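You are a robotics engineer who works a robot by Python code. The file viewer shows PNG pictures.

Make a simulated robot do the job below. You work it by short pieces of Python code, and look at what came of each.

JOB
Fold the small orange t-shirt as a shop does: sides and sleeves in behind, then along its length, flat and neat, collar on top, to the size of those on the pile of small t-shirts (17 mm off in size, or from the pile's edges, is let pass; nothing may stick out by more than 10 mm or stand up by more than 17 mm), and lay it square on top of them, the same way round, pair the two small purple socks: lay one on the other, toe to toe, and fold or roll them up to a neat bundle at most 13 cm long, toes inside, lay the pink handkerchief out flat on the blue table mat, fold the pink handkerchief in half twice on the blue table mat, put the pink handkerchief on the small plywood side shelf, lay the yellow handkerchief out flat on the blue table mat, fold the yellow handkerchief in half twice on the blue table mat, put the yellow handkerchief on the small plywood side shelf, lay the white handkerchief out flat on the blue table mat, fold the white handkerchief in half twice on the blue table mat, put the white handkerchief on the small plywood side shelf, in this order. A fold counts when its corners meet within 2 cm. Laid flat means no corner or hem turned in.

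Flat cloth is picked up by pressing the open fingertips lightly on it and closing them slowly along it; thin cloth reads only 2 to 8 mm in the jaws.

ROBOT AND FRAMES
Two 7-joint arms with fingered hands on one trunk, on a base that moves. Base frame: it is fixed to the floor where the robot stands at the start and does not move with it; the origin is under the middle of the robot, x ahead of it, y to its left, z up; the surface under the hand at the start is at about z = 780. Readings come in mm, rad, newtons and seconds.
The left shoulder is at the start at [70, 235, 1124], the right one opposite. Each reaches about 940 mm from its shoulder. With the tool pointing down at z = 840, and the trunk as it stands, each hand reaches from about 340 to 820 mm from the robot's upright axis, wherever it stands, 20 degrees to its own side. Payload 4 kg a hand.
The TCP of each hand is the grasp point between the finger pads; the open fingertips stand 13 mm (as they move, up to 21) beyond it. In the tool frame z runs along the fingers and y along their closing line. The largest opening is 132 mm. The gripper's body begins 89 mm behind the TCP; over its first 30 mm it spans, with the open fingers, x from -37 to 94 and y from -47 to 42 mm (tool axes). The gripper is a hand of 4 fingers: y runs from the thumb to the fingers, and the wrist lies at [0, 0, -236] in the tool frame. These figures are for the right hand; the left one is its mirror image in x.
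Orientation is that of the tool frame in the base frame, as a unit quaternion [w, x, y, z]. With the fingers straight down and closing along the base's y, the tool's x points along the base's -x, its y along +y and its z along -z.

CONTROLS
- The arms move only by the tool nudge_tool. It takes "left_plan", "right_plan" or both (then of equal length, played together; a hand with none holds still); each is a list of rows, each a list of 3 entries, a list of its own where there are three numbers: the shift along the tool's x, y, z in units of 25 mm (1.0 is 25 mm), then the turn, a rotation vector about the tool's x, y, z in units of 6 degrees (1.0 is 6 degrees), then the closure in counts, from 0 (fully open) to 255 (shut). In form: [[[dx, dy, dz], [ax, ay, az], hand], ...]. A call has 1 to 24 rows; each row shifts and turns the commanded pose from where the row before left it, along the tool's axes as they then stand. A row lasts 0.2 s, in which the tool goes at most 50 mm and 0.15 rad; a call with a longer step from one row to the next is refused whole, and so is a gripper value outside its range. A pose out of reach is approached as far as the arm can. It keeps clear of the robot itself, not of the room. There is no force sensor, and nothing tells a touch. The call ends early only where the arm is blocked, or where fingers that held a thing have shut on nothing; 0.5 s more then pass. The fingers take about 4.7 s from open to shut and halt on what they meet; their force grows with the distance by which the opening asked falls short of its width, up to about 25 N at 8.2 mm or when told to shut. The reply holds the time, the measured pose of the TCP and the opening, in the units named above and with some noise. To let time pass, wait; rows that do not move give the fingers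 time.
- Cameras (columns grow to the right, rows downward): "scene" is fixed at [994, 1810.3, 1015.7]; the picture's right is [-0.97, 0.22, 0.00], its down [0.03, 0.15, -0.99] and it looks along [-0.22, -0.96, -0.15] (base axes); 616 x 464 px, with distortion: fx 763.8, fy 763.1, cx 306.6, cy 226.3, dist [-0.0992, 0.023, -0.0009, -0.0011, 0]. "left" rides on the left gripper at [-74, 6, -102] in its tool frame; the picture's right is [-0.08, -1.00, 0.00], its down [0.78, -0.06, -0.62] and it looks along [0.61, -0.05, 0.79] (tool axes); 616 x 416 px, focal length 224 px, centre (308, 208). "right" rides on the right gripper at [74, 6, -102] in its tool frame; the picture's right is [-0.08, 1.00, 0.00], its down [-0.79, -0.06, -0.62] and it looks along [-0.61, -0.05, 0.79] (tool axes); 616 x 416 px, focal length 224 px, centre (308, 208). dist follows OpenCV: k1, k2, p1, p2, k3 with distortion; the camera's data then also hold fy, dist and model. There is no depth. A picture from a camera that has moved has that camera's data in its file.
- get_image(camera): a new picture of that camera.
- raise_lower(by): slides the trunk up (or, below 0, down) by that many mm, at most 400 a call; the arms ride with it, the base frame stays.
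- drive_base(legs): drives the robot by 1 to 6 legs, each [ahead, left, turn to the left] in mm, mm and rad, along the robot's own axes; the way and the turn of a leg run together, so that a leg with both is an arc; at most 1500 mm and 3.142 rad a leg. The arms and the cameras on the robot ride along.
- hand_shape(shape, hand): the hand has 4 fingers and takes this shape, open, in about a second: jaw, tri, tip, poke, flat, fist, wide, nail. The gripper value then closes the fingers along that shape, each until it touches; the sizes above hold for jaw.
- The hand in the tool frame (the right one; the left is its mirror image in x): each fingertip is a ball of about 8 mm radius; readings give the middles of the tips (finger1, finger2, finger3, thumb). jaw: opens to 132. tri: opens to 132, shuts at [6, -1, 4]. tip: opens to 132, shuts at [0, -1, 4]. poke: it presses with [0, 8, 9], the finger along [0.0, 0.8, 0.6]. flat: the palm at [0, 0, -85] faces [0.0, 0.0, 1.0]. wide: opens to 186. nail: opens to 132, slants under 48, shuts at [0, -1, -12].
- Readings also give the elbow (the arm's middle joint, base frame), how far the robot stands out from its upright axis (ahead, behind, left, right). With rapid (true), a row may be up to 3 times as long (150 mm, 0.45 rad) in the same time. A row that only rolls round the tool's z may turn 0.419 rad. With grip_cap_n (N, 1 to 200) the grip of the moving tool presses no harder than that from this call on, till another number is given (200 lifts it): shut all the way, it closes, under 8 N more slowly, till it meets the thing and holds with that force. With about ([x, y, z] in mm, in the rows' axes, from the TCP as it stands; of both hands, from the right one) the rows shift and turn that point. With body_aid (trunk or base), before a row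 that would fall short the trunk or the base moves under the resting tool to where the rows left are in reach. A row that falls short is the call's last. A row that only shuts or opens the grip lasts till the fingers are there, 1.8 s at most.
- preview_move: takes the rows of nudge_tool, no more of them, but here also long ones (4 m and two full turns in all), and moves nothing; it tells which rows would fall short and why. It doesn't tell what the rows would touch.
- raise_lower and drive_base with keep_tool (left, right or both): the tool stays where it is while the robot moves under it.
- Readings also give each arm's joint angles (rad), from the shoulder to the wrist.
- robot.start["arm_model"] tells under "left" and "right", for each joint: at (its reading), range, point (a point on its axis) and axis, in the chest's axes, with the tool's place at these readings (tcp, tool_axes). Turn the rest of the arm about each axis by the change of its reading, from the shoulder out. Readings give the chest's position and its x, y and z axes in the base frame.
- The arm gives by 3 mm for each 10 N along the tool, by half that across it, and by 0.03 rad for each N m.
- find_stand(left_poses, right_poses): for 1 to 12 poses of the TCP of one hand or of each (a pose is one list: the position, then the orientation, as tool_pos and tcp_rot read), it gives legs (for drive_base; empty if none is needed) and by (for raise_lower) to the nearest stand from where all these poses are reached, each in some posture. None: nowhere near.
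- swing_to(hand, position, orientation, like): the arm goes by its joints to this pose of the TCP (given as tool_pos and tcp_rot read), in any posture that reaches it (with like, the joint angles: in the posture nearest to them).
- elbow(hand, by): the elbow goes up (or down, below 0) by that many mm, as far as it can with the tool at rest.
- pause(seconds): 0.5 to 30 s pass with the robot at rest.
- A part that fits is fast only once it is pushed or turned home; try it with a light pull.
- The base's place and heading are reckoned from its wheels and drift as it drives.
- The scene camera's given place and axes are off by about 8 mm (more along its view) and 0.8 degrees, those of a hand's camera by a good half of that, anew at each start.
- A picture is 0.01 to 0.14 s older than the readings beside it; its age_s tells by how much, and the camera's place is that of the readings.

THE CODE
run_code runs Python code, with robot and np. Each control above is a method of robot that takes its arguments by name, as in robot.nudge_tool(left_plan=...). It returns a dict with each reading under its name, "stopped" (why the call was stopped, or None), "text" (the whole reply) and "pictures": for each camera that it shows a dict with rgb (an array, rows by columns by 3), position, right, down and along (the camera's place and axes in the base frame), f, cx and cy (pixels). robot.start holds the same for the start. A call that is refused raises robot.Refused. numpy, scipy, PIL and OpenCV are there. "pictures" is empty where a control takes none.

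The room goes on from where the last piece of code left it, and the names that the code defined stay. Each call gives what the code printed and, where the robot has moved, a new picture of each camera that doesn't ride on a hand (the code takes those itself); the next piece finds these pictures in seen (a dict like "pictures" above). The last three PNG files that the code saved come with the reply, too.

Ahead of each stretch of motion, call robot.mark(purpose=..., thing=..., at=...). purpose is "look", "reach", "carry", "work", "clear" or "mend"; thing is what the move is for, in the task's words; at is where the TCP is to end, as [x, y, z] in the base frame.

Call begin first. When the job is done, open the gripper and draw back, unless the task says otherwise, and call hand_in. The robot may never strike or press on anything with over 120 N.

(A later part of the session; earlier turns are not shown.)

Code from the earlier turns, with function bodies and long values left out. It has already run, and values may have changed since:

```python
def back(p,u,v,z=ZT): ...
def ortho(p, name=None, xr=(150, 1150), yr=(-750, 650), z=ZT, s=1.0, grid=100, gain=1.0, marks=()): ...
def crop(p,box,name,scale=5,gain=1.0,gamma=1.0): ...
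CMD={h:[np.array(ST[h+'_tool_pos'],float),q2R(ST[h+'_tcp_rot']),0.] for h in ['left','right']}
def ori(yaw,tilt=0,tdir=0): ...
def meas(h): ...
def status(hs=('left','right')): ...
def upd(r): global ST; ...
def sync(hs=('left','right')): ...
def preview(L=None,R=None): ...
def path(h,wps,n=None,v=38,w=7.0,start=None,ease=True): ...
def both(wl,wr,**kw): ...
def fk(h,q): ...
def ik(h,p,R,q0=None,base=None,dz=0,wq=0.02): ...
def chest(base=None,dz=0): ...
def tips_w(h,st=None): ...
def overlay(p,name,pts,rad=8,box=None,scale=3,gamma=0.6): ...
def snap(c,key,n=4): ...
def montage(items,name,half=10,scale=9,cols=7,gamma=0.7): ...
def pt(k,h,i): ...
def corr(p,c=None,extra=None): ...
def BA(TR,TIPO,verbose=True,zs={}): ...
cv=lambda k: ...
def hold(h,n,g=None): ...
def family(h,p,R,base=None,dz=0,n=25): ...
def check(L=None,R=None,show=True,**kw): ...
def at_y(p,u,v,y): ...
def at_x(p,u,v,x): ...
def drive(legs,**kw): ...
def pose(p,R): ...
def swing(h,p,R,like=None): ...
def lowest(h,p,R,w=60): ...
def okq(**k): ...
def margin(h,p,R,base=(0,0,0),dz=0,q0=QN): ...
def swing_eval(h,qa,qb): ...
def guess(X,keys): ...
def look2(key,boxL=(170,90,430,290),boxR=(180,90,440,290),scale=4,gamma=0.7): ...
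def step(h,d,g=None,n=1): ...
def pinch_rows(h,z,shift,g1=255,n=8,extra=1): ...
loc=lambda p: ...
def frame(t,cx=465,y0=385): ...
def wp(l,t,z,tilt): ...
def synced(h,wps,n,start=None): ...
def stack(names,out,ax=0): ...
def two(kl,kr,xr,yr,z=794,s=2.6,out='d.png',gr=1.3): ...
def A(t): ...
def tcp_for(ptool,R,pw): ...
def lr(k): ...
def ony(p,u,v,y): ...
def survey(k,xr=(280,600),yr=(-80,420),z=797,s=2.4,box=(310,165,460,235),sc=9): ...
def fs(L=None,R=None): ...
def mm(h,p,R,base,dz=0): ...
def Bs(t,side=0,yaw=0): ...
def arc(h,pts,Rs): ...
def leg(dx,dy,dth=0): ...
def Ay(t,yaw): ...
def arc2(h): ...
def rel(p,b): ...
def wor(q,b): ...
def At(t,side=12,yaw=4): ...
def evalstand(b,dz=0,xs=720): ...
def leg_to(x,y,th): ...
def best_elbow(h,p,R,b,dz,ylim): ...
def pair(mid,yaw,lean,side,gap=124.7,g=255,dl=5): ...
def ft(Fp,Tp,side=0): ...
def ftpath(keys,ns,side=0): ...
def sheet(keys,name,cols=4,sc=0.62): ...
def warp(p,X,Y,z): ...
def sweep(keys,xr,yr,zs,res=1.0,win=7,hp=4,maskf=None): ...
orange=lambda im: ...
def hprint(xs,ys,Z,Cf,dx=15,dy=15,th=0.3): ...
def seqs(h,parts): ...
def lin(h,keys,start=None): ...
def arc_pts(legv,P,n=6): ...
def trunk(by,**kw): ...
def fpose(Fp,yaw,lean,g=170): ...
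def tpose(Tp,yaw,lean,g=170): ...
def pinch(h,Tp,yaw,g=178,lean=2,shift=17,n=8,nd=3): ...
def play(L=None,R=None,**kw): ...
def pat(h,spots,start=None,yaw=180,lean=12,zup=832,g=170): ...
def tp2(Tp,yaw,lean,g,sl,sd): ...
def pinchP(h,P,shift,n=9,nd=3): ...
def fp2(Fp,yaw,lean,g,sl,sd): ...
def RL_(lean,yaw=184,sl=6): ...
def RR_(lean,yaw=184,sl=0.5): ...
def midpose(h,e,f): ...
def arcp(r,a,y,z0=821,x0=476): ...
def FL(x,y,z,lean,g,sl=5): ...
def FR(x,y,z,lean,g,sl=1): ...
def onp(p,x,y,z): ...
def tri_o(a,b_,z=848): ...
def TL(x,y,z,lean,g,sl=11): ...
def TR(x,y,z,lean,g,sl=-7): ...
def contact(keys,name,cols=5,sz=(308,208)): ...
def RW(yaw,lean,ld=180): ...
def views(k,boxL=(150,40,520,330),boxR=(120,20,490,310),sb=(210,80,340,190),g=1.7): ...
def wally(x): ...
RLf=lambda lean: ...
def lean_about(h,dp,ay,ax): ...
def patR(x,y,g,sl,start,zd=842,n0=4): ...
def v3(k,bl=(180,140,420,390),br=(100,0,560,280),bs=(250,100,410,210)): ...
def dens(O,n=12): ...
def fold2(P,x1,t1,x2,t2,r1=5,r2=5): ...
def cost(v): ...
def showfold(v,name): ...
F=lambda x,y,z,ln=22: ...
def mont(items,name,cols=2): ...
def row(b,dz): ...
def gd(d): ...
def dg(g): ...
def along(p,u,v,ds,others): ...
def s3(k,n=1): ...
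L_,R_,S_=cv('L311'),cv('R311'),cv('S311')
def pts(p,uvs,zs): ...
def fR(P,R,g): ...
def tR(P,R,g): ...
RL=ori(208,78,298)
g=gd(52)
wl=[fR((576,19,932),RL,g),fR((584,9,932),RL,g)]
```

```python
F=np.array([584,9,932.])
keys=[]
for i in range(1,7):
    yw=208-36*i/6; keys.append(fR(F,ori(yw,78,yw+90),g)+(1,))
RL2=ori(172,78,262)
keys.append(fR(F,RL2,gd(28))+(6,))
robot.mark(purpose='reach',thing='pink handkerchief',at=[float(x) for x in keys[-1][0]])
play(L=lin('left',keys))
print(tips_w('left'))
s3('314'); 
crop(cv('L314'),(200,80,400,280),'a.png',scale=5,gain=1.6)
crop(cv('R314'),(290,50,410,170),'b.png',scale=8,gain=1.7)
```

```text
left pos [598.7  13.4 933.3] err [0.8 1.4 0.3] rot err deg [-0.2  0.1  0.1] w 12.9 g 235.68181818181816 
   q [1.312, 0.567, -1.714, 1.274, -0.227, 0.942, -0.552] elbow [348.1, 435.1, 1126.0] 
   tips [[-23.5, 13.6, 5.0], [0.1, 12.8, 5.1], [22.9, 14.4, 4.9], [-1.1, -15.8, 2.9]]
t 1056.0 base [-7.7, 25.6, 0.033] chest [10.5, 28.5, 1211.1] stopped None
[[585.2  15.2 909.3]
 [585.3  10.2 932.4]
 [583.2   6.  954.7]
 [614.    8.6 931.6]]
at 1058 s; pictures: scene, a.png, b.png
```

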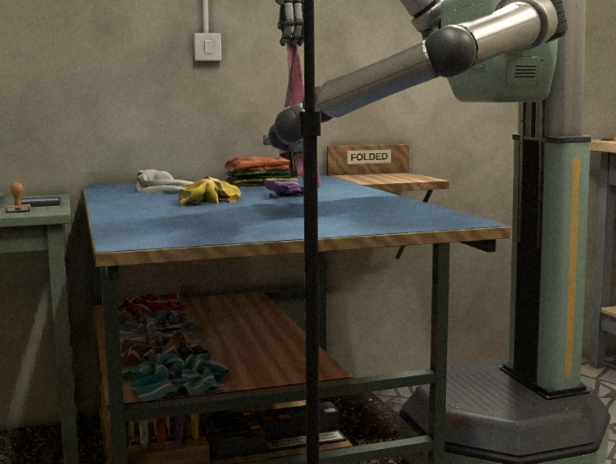

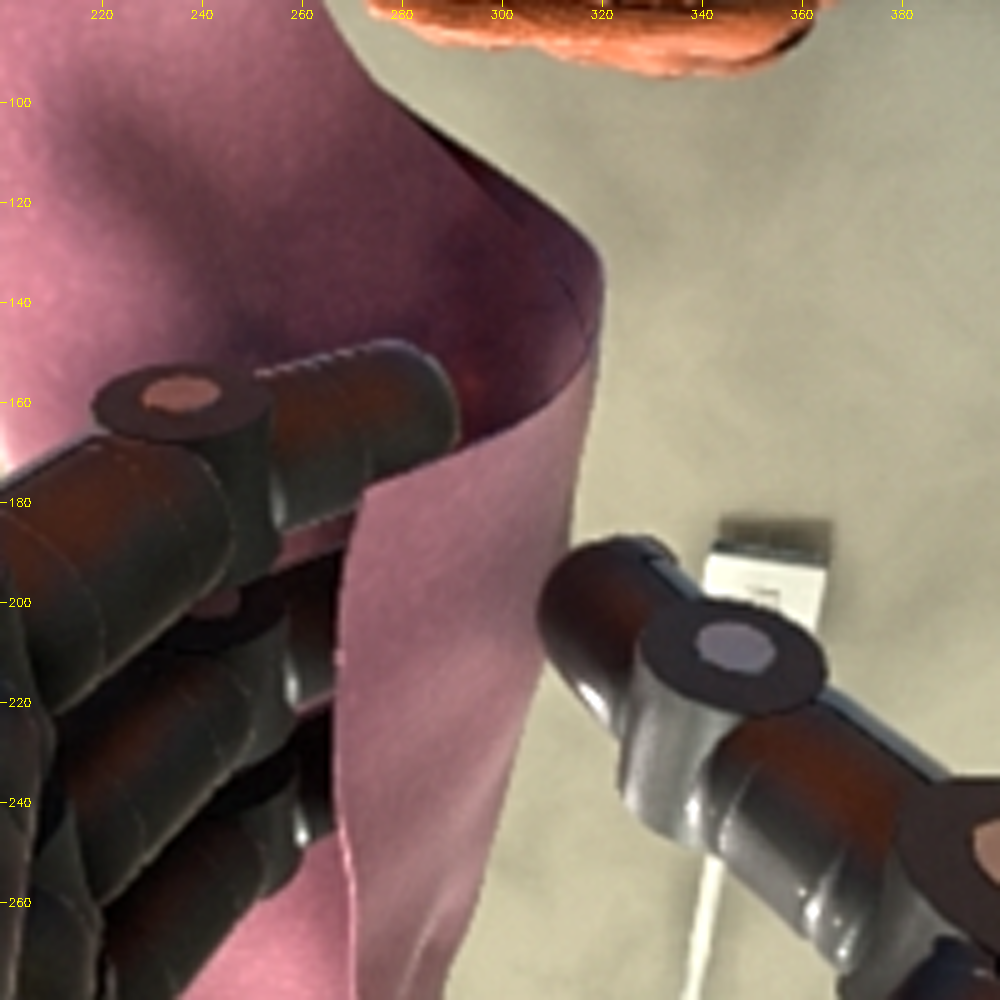

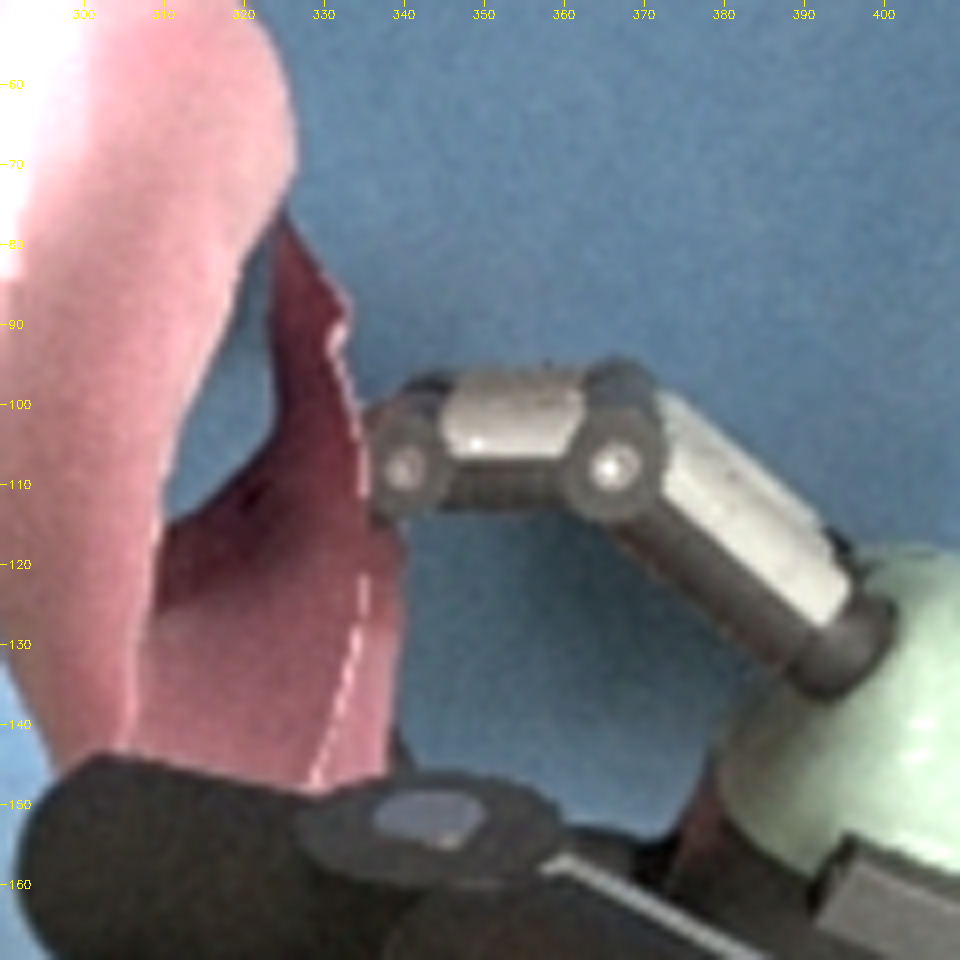

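```python
k=fR(F+[0,0,2],RL2,255)
robot.mark(purpose='reach',thing='pink handkerchief',at=[float(x) for x in k[0]])
play(L=lin('left',[k+(3,),k+(3,)]))
print(tips_w('left'))
s3('315'); 
crop(cv('L315'),(200,80,400,280),'a.png',scale=5,gain=1.6)
```

```text
left pos [593.4  13.7 935.3] err [0.5 1.  0.3] rot err deg [-0.2  0.2  0. ] w 0.0 g 255.0 
   q [1.312, 0.583, -1.712, 1.304, -0.229, 0.93, -0.55] elbow [345.0, 440.0, 1127.1] 
   tips [[-22.6, -1.2, 4.0], [-0.1, 8.1, 7.1], [22.9, 1.0, 3.4], [-0.3, -5.6, 4.2]]
t 1060.1 base [-7.8, 25.6, 0.033] chest [10.4, 28.5, 1211.1] stopped None
[[594.6  14.2 912.4]
 [584.4   8.  933.8]
 [591.4   5.9 957. ]
 [598.4   8.9 934.1]]
at 1061 s; pictures: scene, a.png
```

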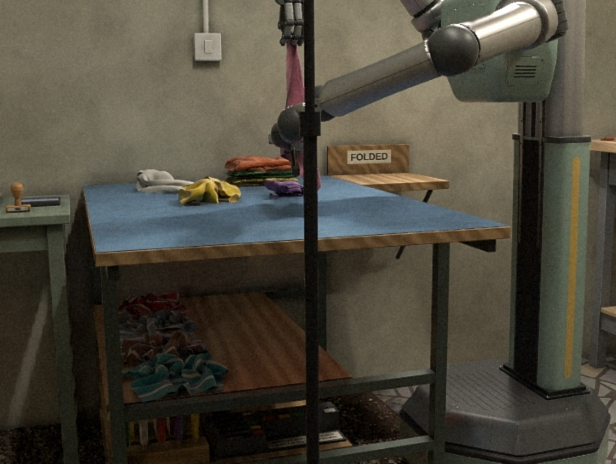

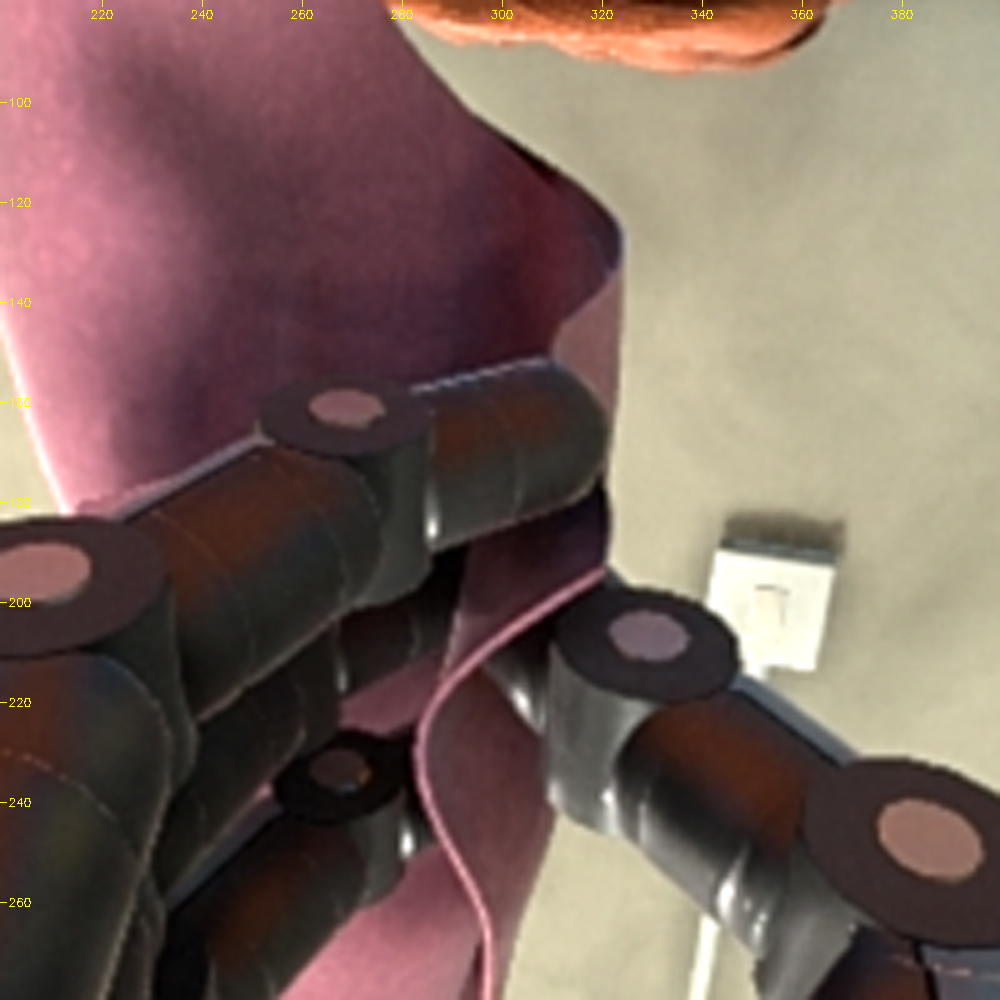

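```python
wl=[((612,110,990),ori(176,60,268),255),((622,188,1062),ori(180,35,270),255),((625,215,1105),ori(180,10,270),255)]
wr=[((595,-18,1163),ori(140,8,90),255),((615,-17,1132),ori(170,22,90),255),((625,-16,1105),ori(180,32,90),255)]
n=24
L=synced('left',wl,n); R=synced('right',wr,n)
print([round(float(np.linalg.norm(a[0]-b[0]))) for a,b in zip(L,R)])
robot.mark(purpose='work',thing='pink handkerchief',at=[625,215,1105])
play(L=L,R=R)
robot.pause(seconds=1.5)
s3('316'); lr('316')
crop(cv('S316'),(220,30,380,210),'a.png',scale=5,gain=1.3)
```

```text
[240, 235, 231, 228, 224, 221, 218, 216, 214, 212, 211, 211, 212, 213, 215, 218, 220, 222, 224, 226, 228, 229, 230, 231]
left pos [ 625.   216.2 1104.9] err [ 0.   1.2 -0.1] rot err deg [-0.1  0.   0.1] w 0.0 g 255 
   q [2.311, 0.342, -2.307, 1.304, -1.155, 0.885, -0.672] elbow [314.0, 368.0, 1419.9] 
   tips [[-22.8, -3.0, 3.2], [-0.3, 9.2, 6.8], [22.7, -1.5, 3.4], [-0.4, -4.8, 4.3]]
right pos [ 623.1  -16.4 1105.1] err [-1.9 -0.4  0.1] rot err deg [-0.2  0.  -0.2] w 1.0 g 255 
   q [2.271, 0.496, -2.227, 1.518, -0.635, 0.831, -0.171] elbow [330.8, -340.9, 1399.0] 
   tips [[23.8, 0.5, 1.6], [0.6, 9.8, 5.5], [-23.4, 1.1, 2.0], [-0.8, -6.2, 0.4]]
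t 1067.3 base [-7.8, 25.6, 0.033] chest [10.6, 27.4, 1210.4] stopped None
at 1071 s; pictures: scene, lr.png, a.png
```

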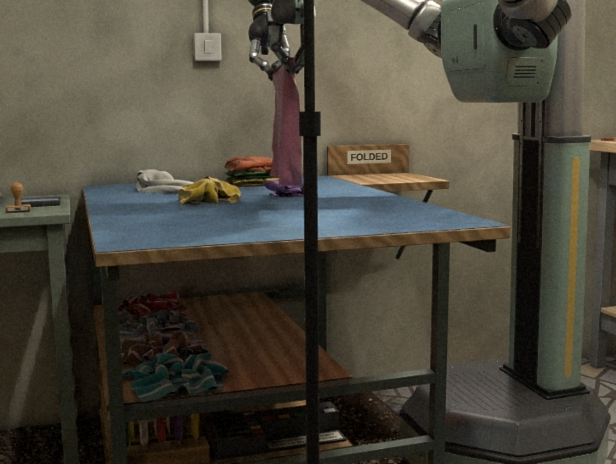

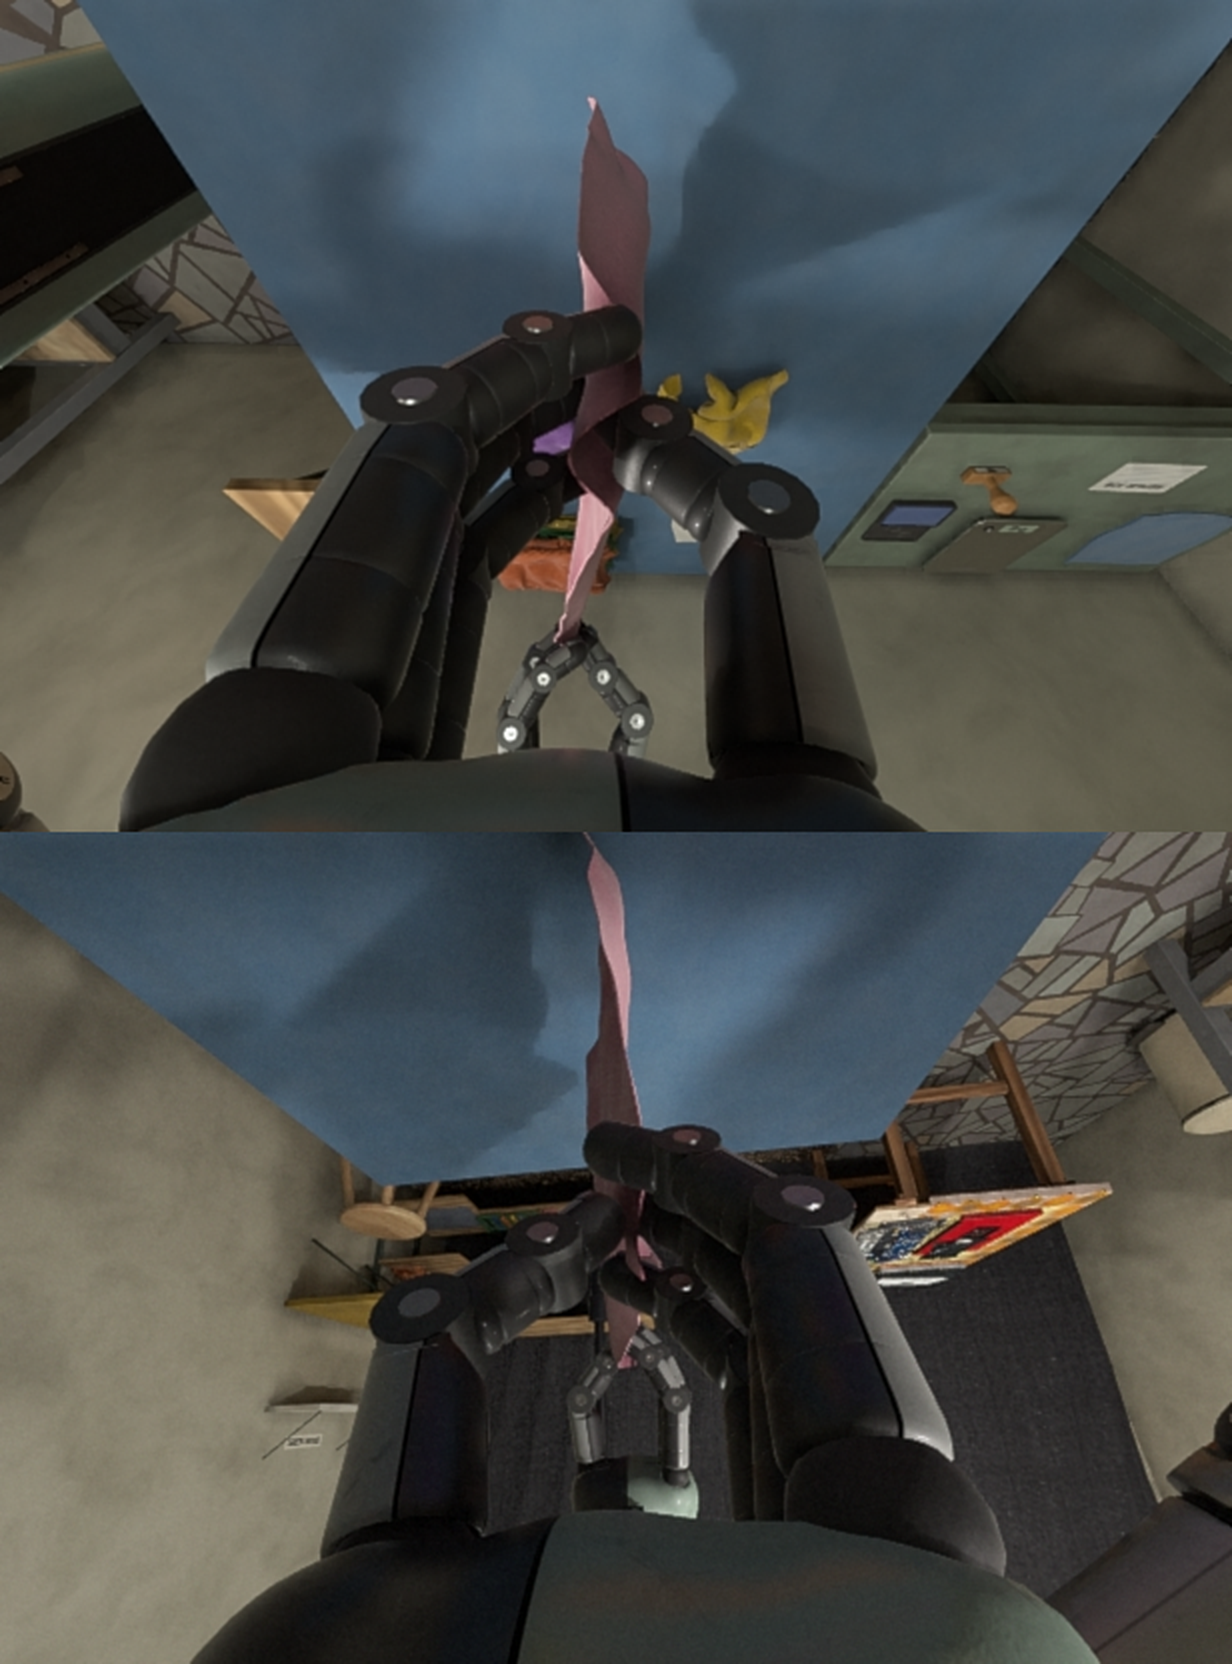

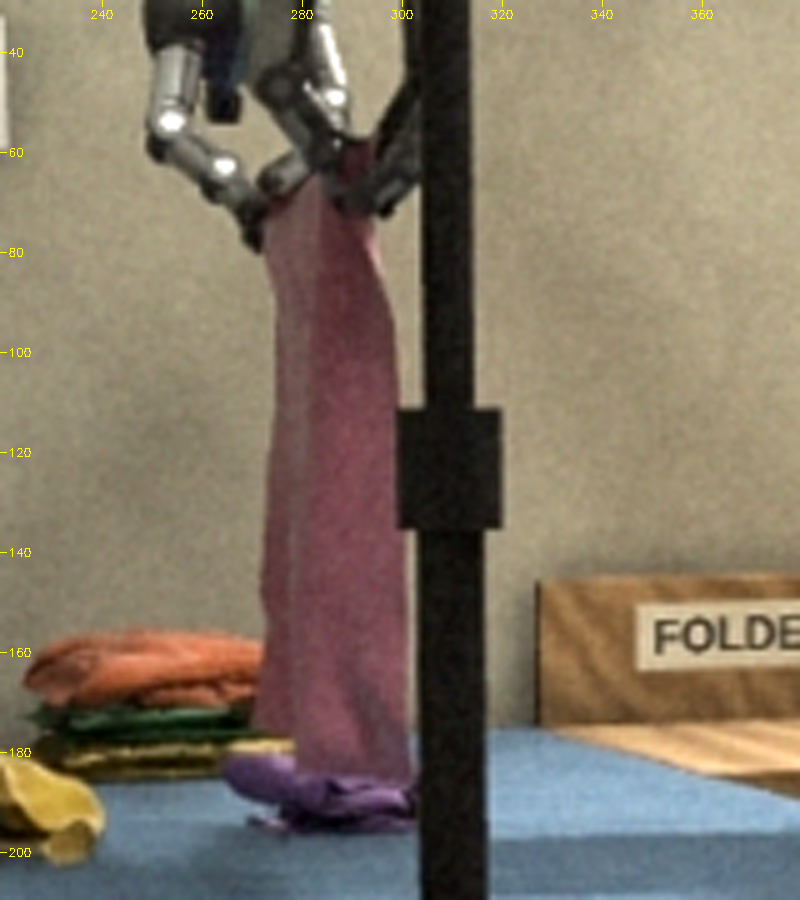

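```python
wl=[((640,216,1062),ori(180,10,270),255),((600,216,1005),ori(180,10,270),255),((505,216,905),ori(178,6,270),255),((425,216,826),ori(175,2,270),255),((385,216,801),ori(174),255)]
wr=[((642,-17,1062),ori(180,30,90),255),((602,-17,1005),ori(182,27,90),255),((507,-17,905),ori(190,18,90),255),((427,-17,826),ori(200,6,90),255),((387,-17,801),ori(205),255)]
L,R=both(wl,wr,n=30)
robot.mark(purpose='carry',thing='pink handkerchief',at=[387,-17,801])
play(L=L,R=R)
s3('317',2); lr('317')
crop(cv('S317'),(240,140,440,240),'a.png',scale=5,gain=1.3)
```

```text
left pos [384.2 218.1 800.5] err [-0.8  2.1 -0.5] rot err deg [-0.2  0.3  0.1] w 0.0 g 255 
   q [1.789, 0.644, -2.187, 2.217, -1.072, -0.147, -0.225] elbow [338.9, 462.1, 1254.8] 
   tips [[-22.8, -3.0, 3.2], [-0.1, 8.7, 7.5], [23.2, -1.6, 4.2], [-0.4, -4.8, 4.3]]
right pos [386.6 -16.4 799.7] err [-0.4  0.6 -1.3] rot err deg [-0.1 -0.4  0. ] w 1.0 g 255 
   q [1.847, 0.206, -2.21, 2.11, -0.941, -0.063, -0.173] elbow [410.0, -241.1, 1285.2] 
   tips [[23.8, 0.5, 1.6], [0.6, 9.8, 5.5], [-22.1, -0.5, 1.7], [-0.8, -6.2, 0.4]]
t 1079.1 base [-7.7, 25.6, 0.033] chest [9.6, 28.5, 1210.5] stopped None
at 1079 s; pictures: scene, lr.png, a.png
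```

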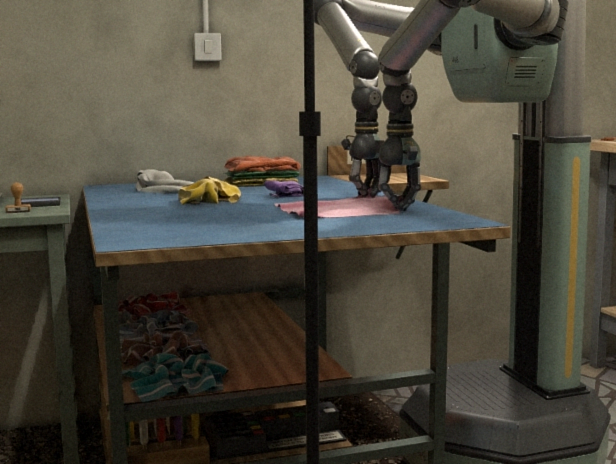

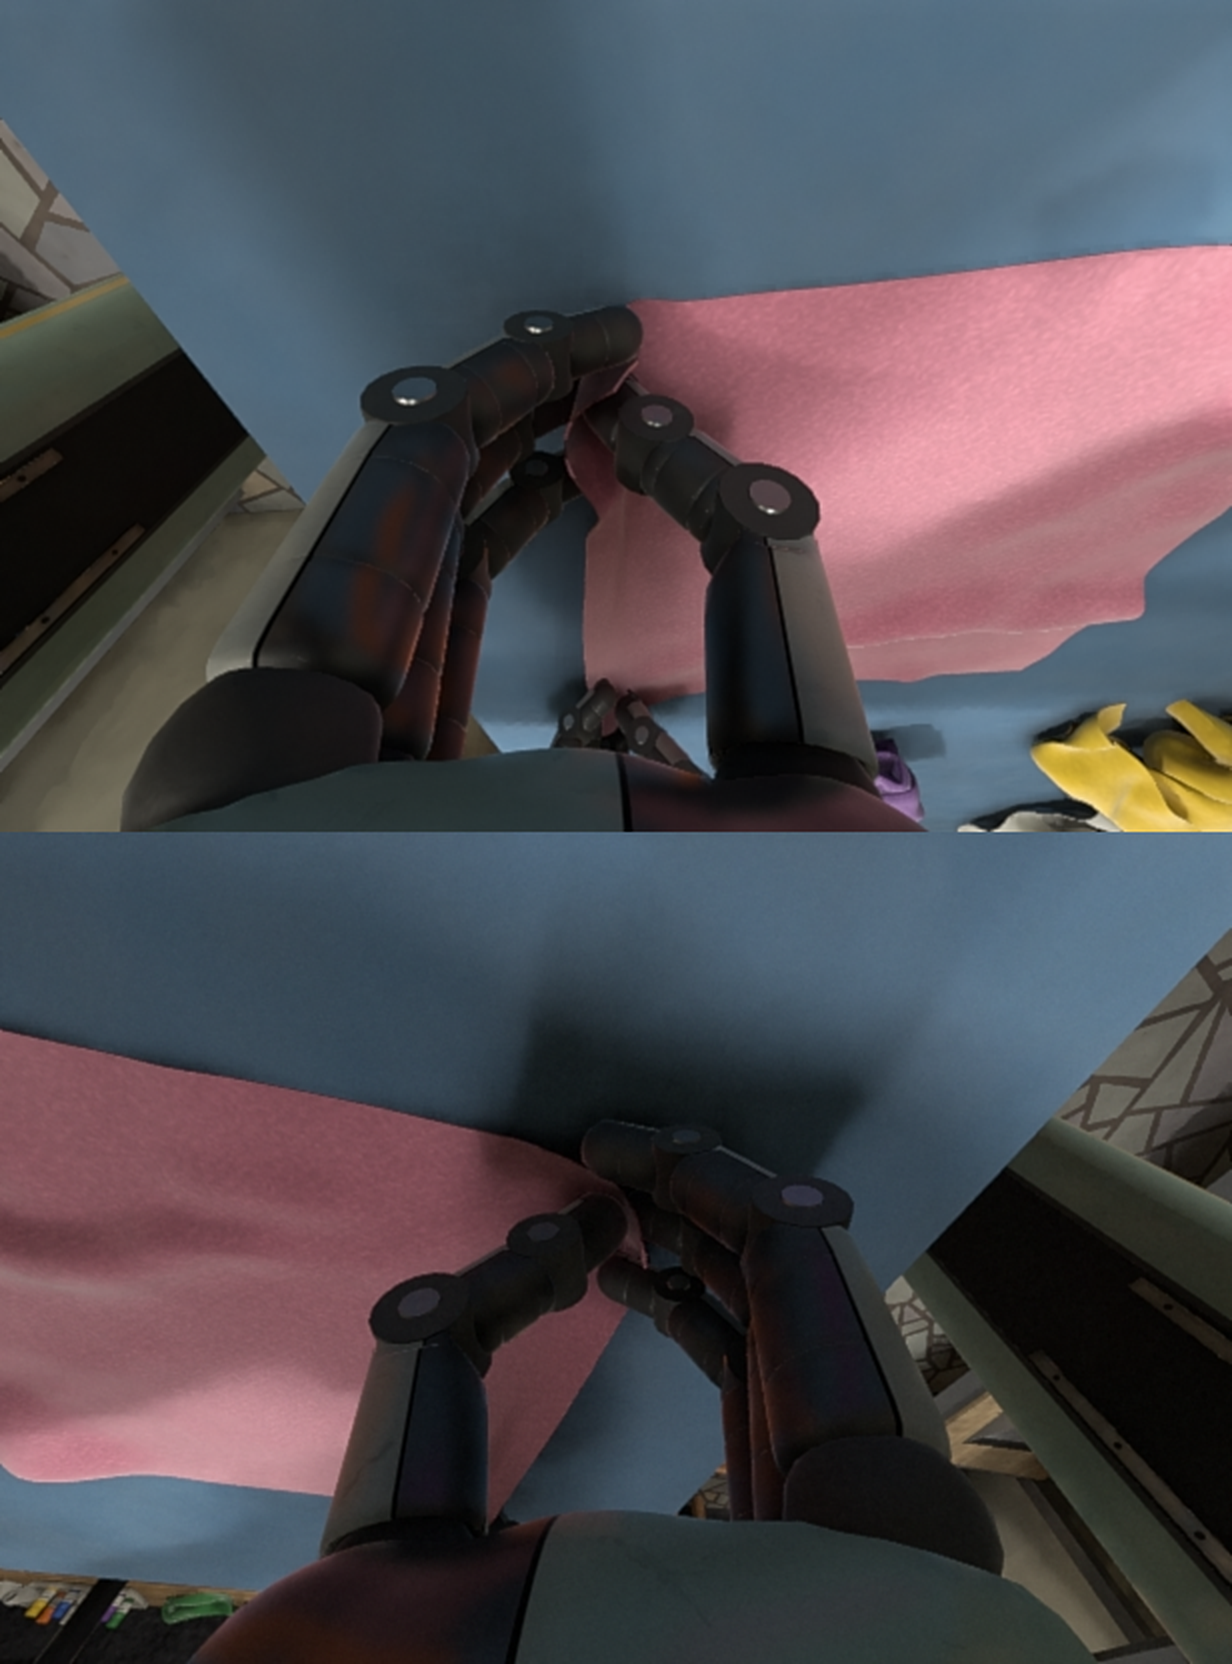

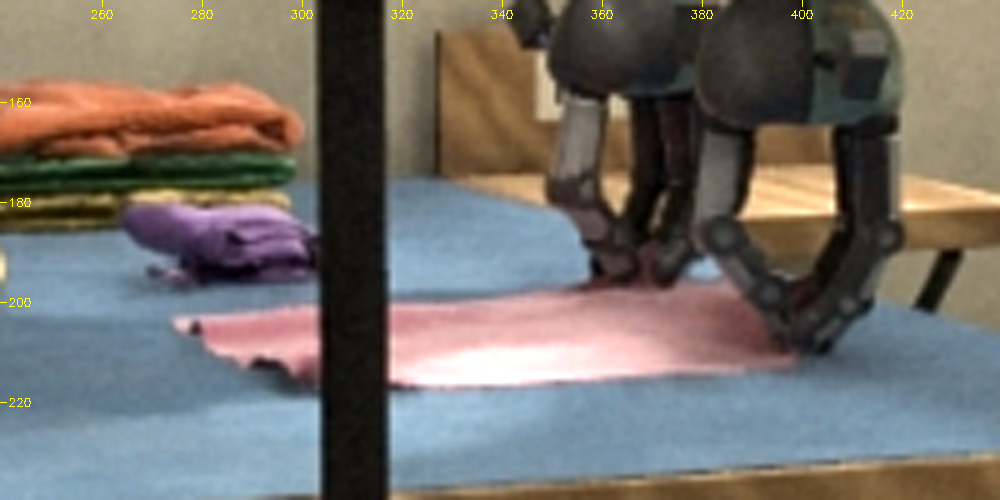

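```python
two('L317','R317',(340,700),(-90,290),z=785,s=1.7,out='a.png',gr=1.5)
crop(cv('S317'),(265,190,345,225),'b.png',scale=14,gain=1.2)
```

```text
at 1079 s; pictures: _b.png, a.png, b.png
```

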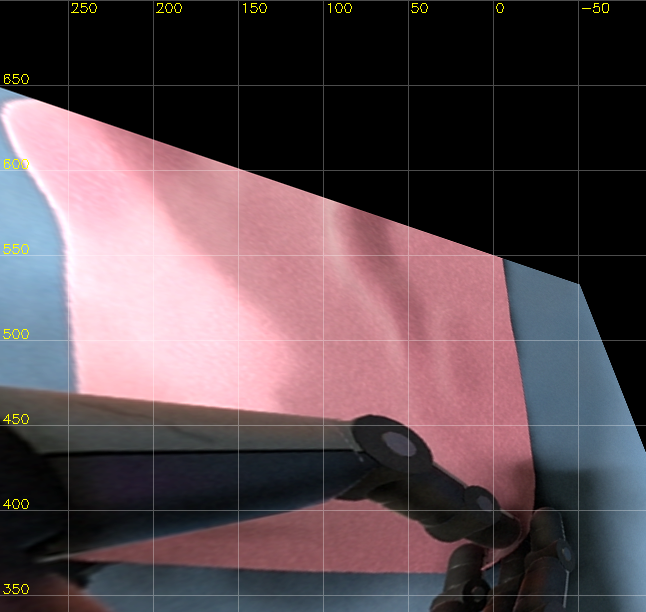

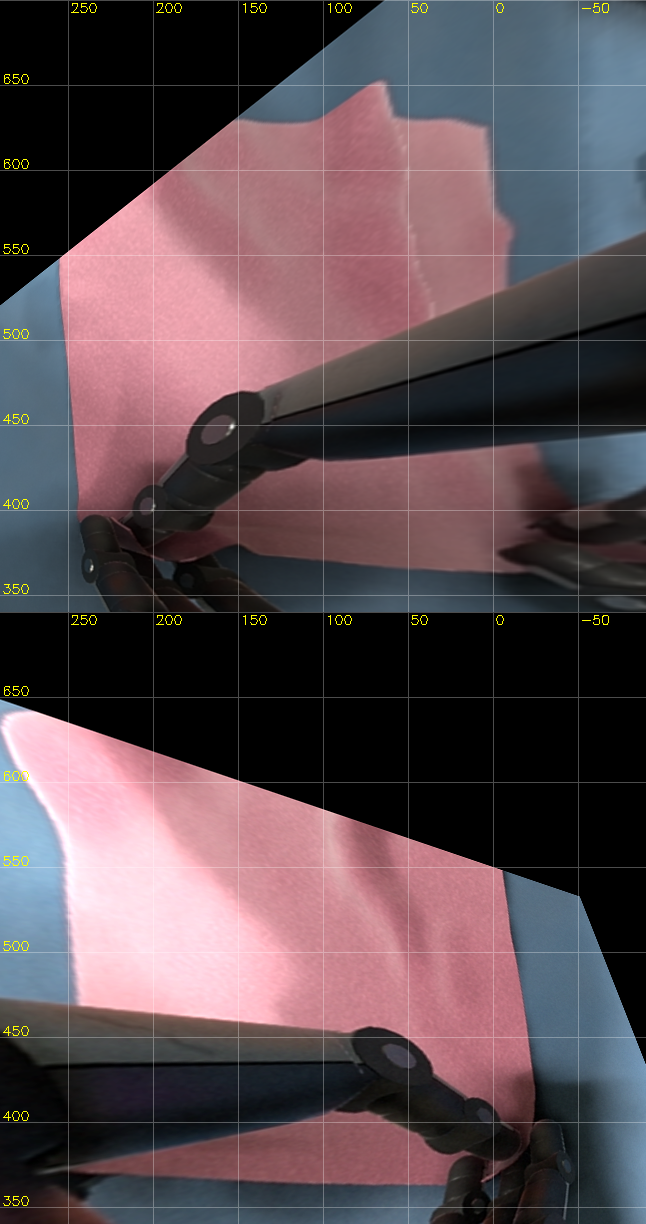

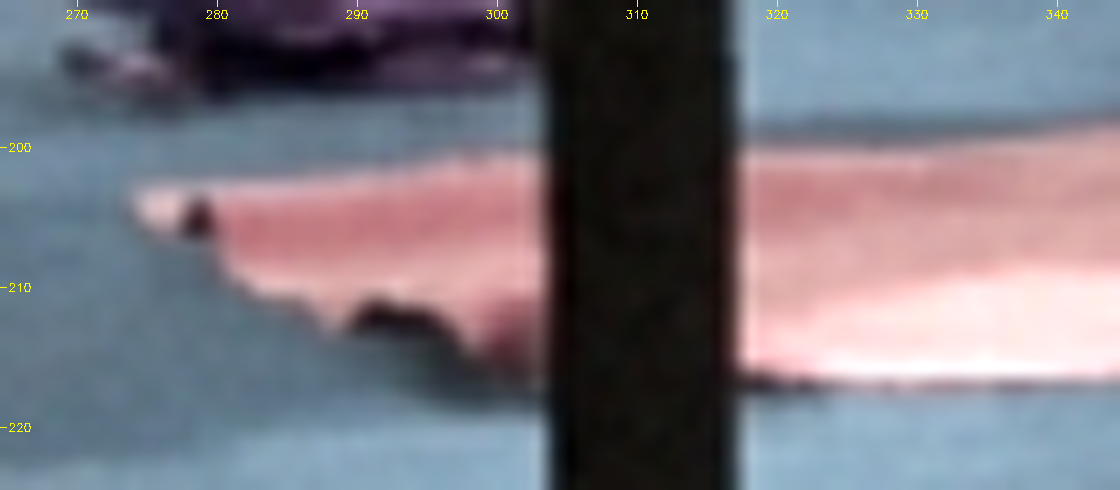

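```python
TL=CMD['left'][0]+CMD['left'][1].apply([0,-9.7,3.8]); TR=CMD['right'][0]+CMD['right'][1].apply([0,-9.7,3.8])
print(TL,TR)
g=gd(58)
kl=tpose(TL+[0,0,-1],174,3,g); kr=tpose(TR+[0,0,-1],205,3,g)
L=lin('left',[kl+(7,)]); R=lin('right',[kr+(7,)])
wl=[(kl[0]+[0,0,35],kl[1],g),((470,240,925),ori(180),g)]; wr=[(kr[0]+[0,0,35],kr[1],g),((470,-20,925),ori(180),g)]
L+=path('left',wl,n=9,start=kl); R+=path('right',wr,n=9,start=kr)
robot.mark(purpose='clear',thing='pink handkerchief',at=[470,-20,925])
play(L=L,R=R)
s3('318',3); lr('318')
two('L318','R318',(330,700),(-90,310),z=785,s=2.0,out='a.png',gr=1.5)
crop(cv('S318'),(265,180,425,230),'b.png',scale=8,gain=1.2)
```

```text
[394.6 215.  797.2] [395.8 -12.9 797.2]
left pos [469.7 240.8 924.6] err [-0.3  0.8 -0.4] rot err deg [-0.2 -0.  -0.2] w 39.9 g 177.72727272727275 
   q [2.046, 0.688, -2.079, 2.051, -1.229, 0.22, -0.297] elbow [309.0, 472.8, 1326.1] 
   tips [[-23.1, 27.7, 4.6], [-0.2, 26.6, 5.1], [23.1, 28.1, 5.2], [0.0, -29.4, 3.0]]
right pos [469.9 -19.6 923.6] err [-0.1  0.4 -1.4] rot err deg [ 0.2 -0.3  0.1] w 40.2 g 177.72727272727275 
   q [2.061, 0.312, -2.068, 1.97, -1.086, 0.284, 0.079] elbow [380.1, -275.9, 1354.9] 
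   tips [[22.9, 27.9, 5.2], [0.2, 28.1, 4.9], [-23.2, 28.1, 4.7], [-0.4, -30.0, 2.6]]
t 1083.4 base [-7.8, 25.6, 0.033] chest [9.8, 28.2, 1210.0] stopped None
at 1083 s; pictures: scene, _b.png, a.png, b.png
```

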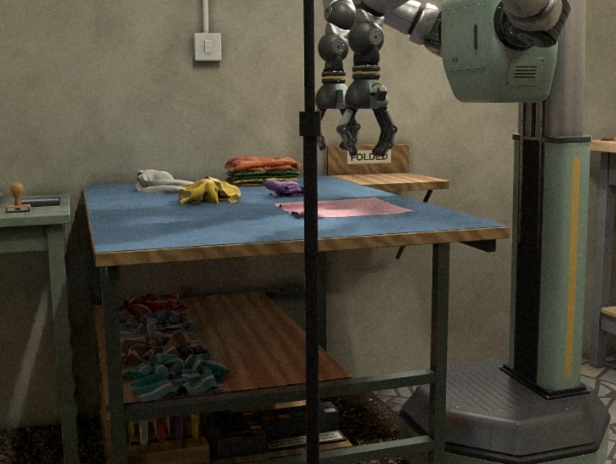

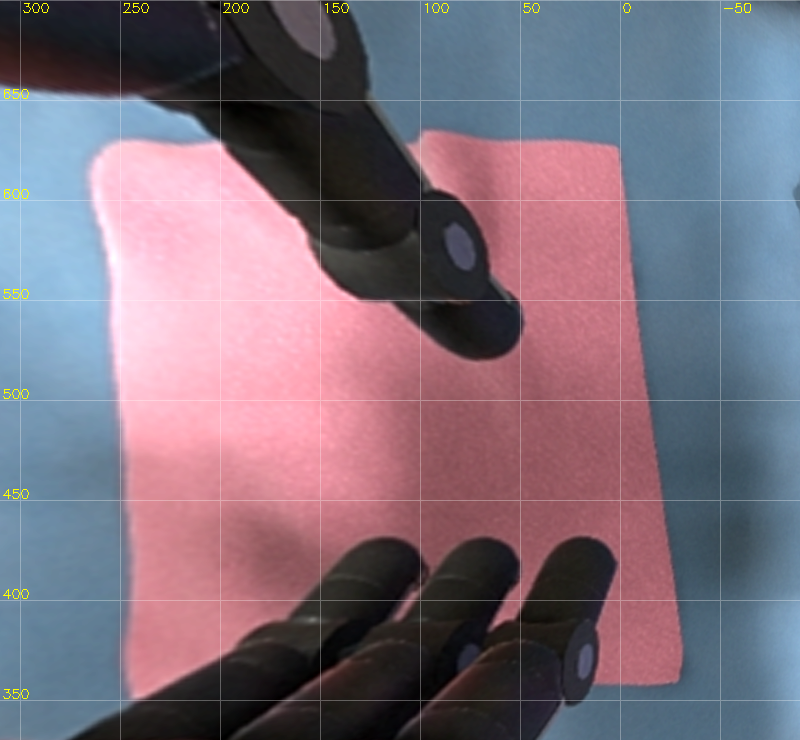

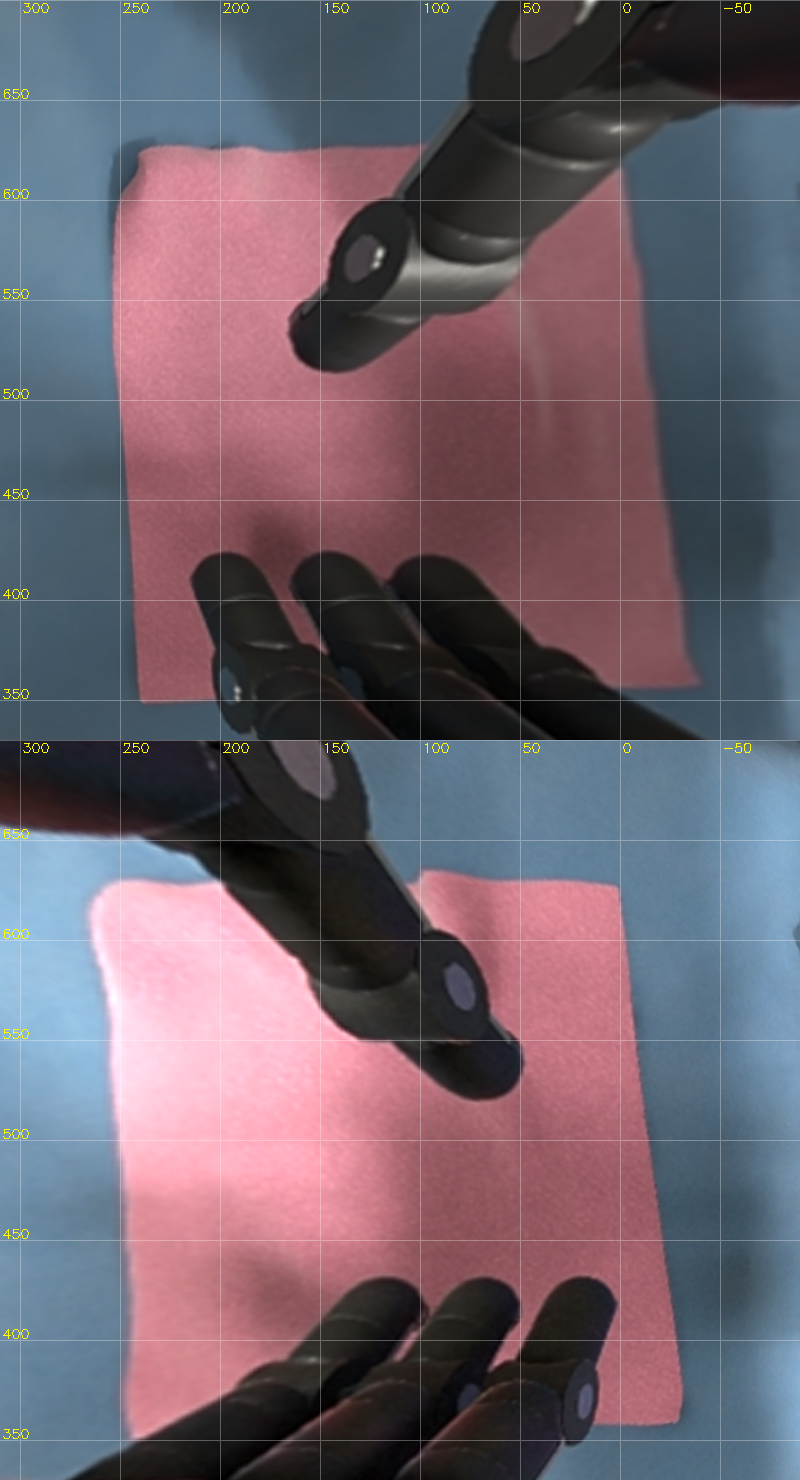

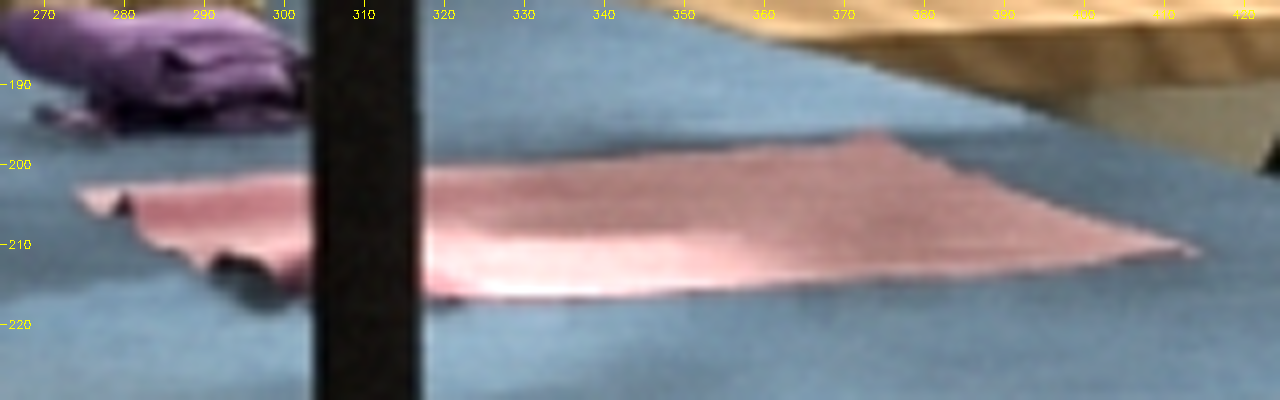

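```python
def smooth(xl,yl,xr_,yr_,dl,dr,g,z=791.0,up=22,nxt=None):
    out=[]
    for h,x,y,d,i in (('left',xl,yl,dl,0),('right',xr_,yr_,dr,1)):
        a=fpose((x,y,z+up+12),180,4,g); b=fpose((x,y,z),180,4,g); c=fpose((x,y+d,z),180,4,g)
        e=fpose((nxt[i][0],nxt[i][1],z+up),180,4,g)
        s=path(h,[a],n=7)+lin(h,[(b[0]+[0,0,5],b[1],g,2),b+(2,),c+(5,),(c[0]+[0,0,10],c[1],g,1),e+(2,)],start=a); out.append(s)
    return out
L,R=smooth(594,208,596,42,17,-11,g,nxt=[(592,238),(592,14)])
robot.mark(purpose='work',thing='pink handkerchief',at=[621,14,818])
play(L=L,R=R)
s3('319',3); lr('319')
two('L319','R319',(330,700),(-90,310),z=785,s=2.0,out='a.png',gr=1.5)
crop(cv('S319'),(255,180,425,230),'b.png',scale=8,gain=1.2)
```

```text
left pos [620.2 239.1 819.5] err [ 0.3  1.1 -0.5] rot err deg [-0.2  0.1 -0. ] w 39.9 g 177.72727272727275 
   q [1.78, 0.424, -2.182, 1.414, -1.031, 0.199, -0.597] elbow [375.1, 394.9, 1258.0] 
   tips [[-23.1, 27.7, 4.6], [0.2, 28.0, 4.7], [23.1, 28.1, 5.2], [0.0, -29.4, 3.0]]
right pos [620.   13.2 819.4] err [ 0.1 -0.8 -0.6] rot err deg [-0.4 -0.1 -0. ] w 39.5 g 177.72727272727275 
   q [1.751, 0.07, -2.152, 1.264, -1.051, 0.251, -0.304] elbow [417.1, -192.2, 1252.9] 
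   tips [[22.6, 28.7, 5.9], [-0.7, 28.1, 5.5], [-23.4, 28.5, 5.7], [-0.4, -30.0, 2.6]]
t 1088.2 base [-7.8, 25.6, 0.033] chest [11.1, 28.4, 1208.6] stopped None
at 1088 s; pictures: scene, _b.png, a.png, b.png
```

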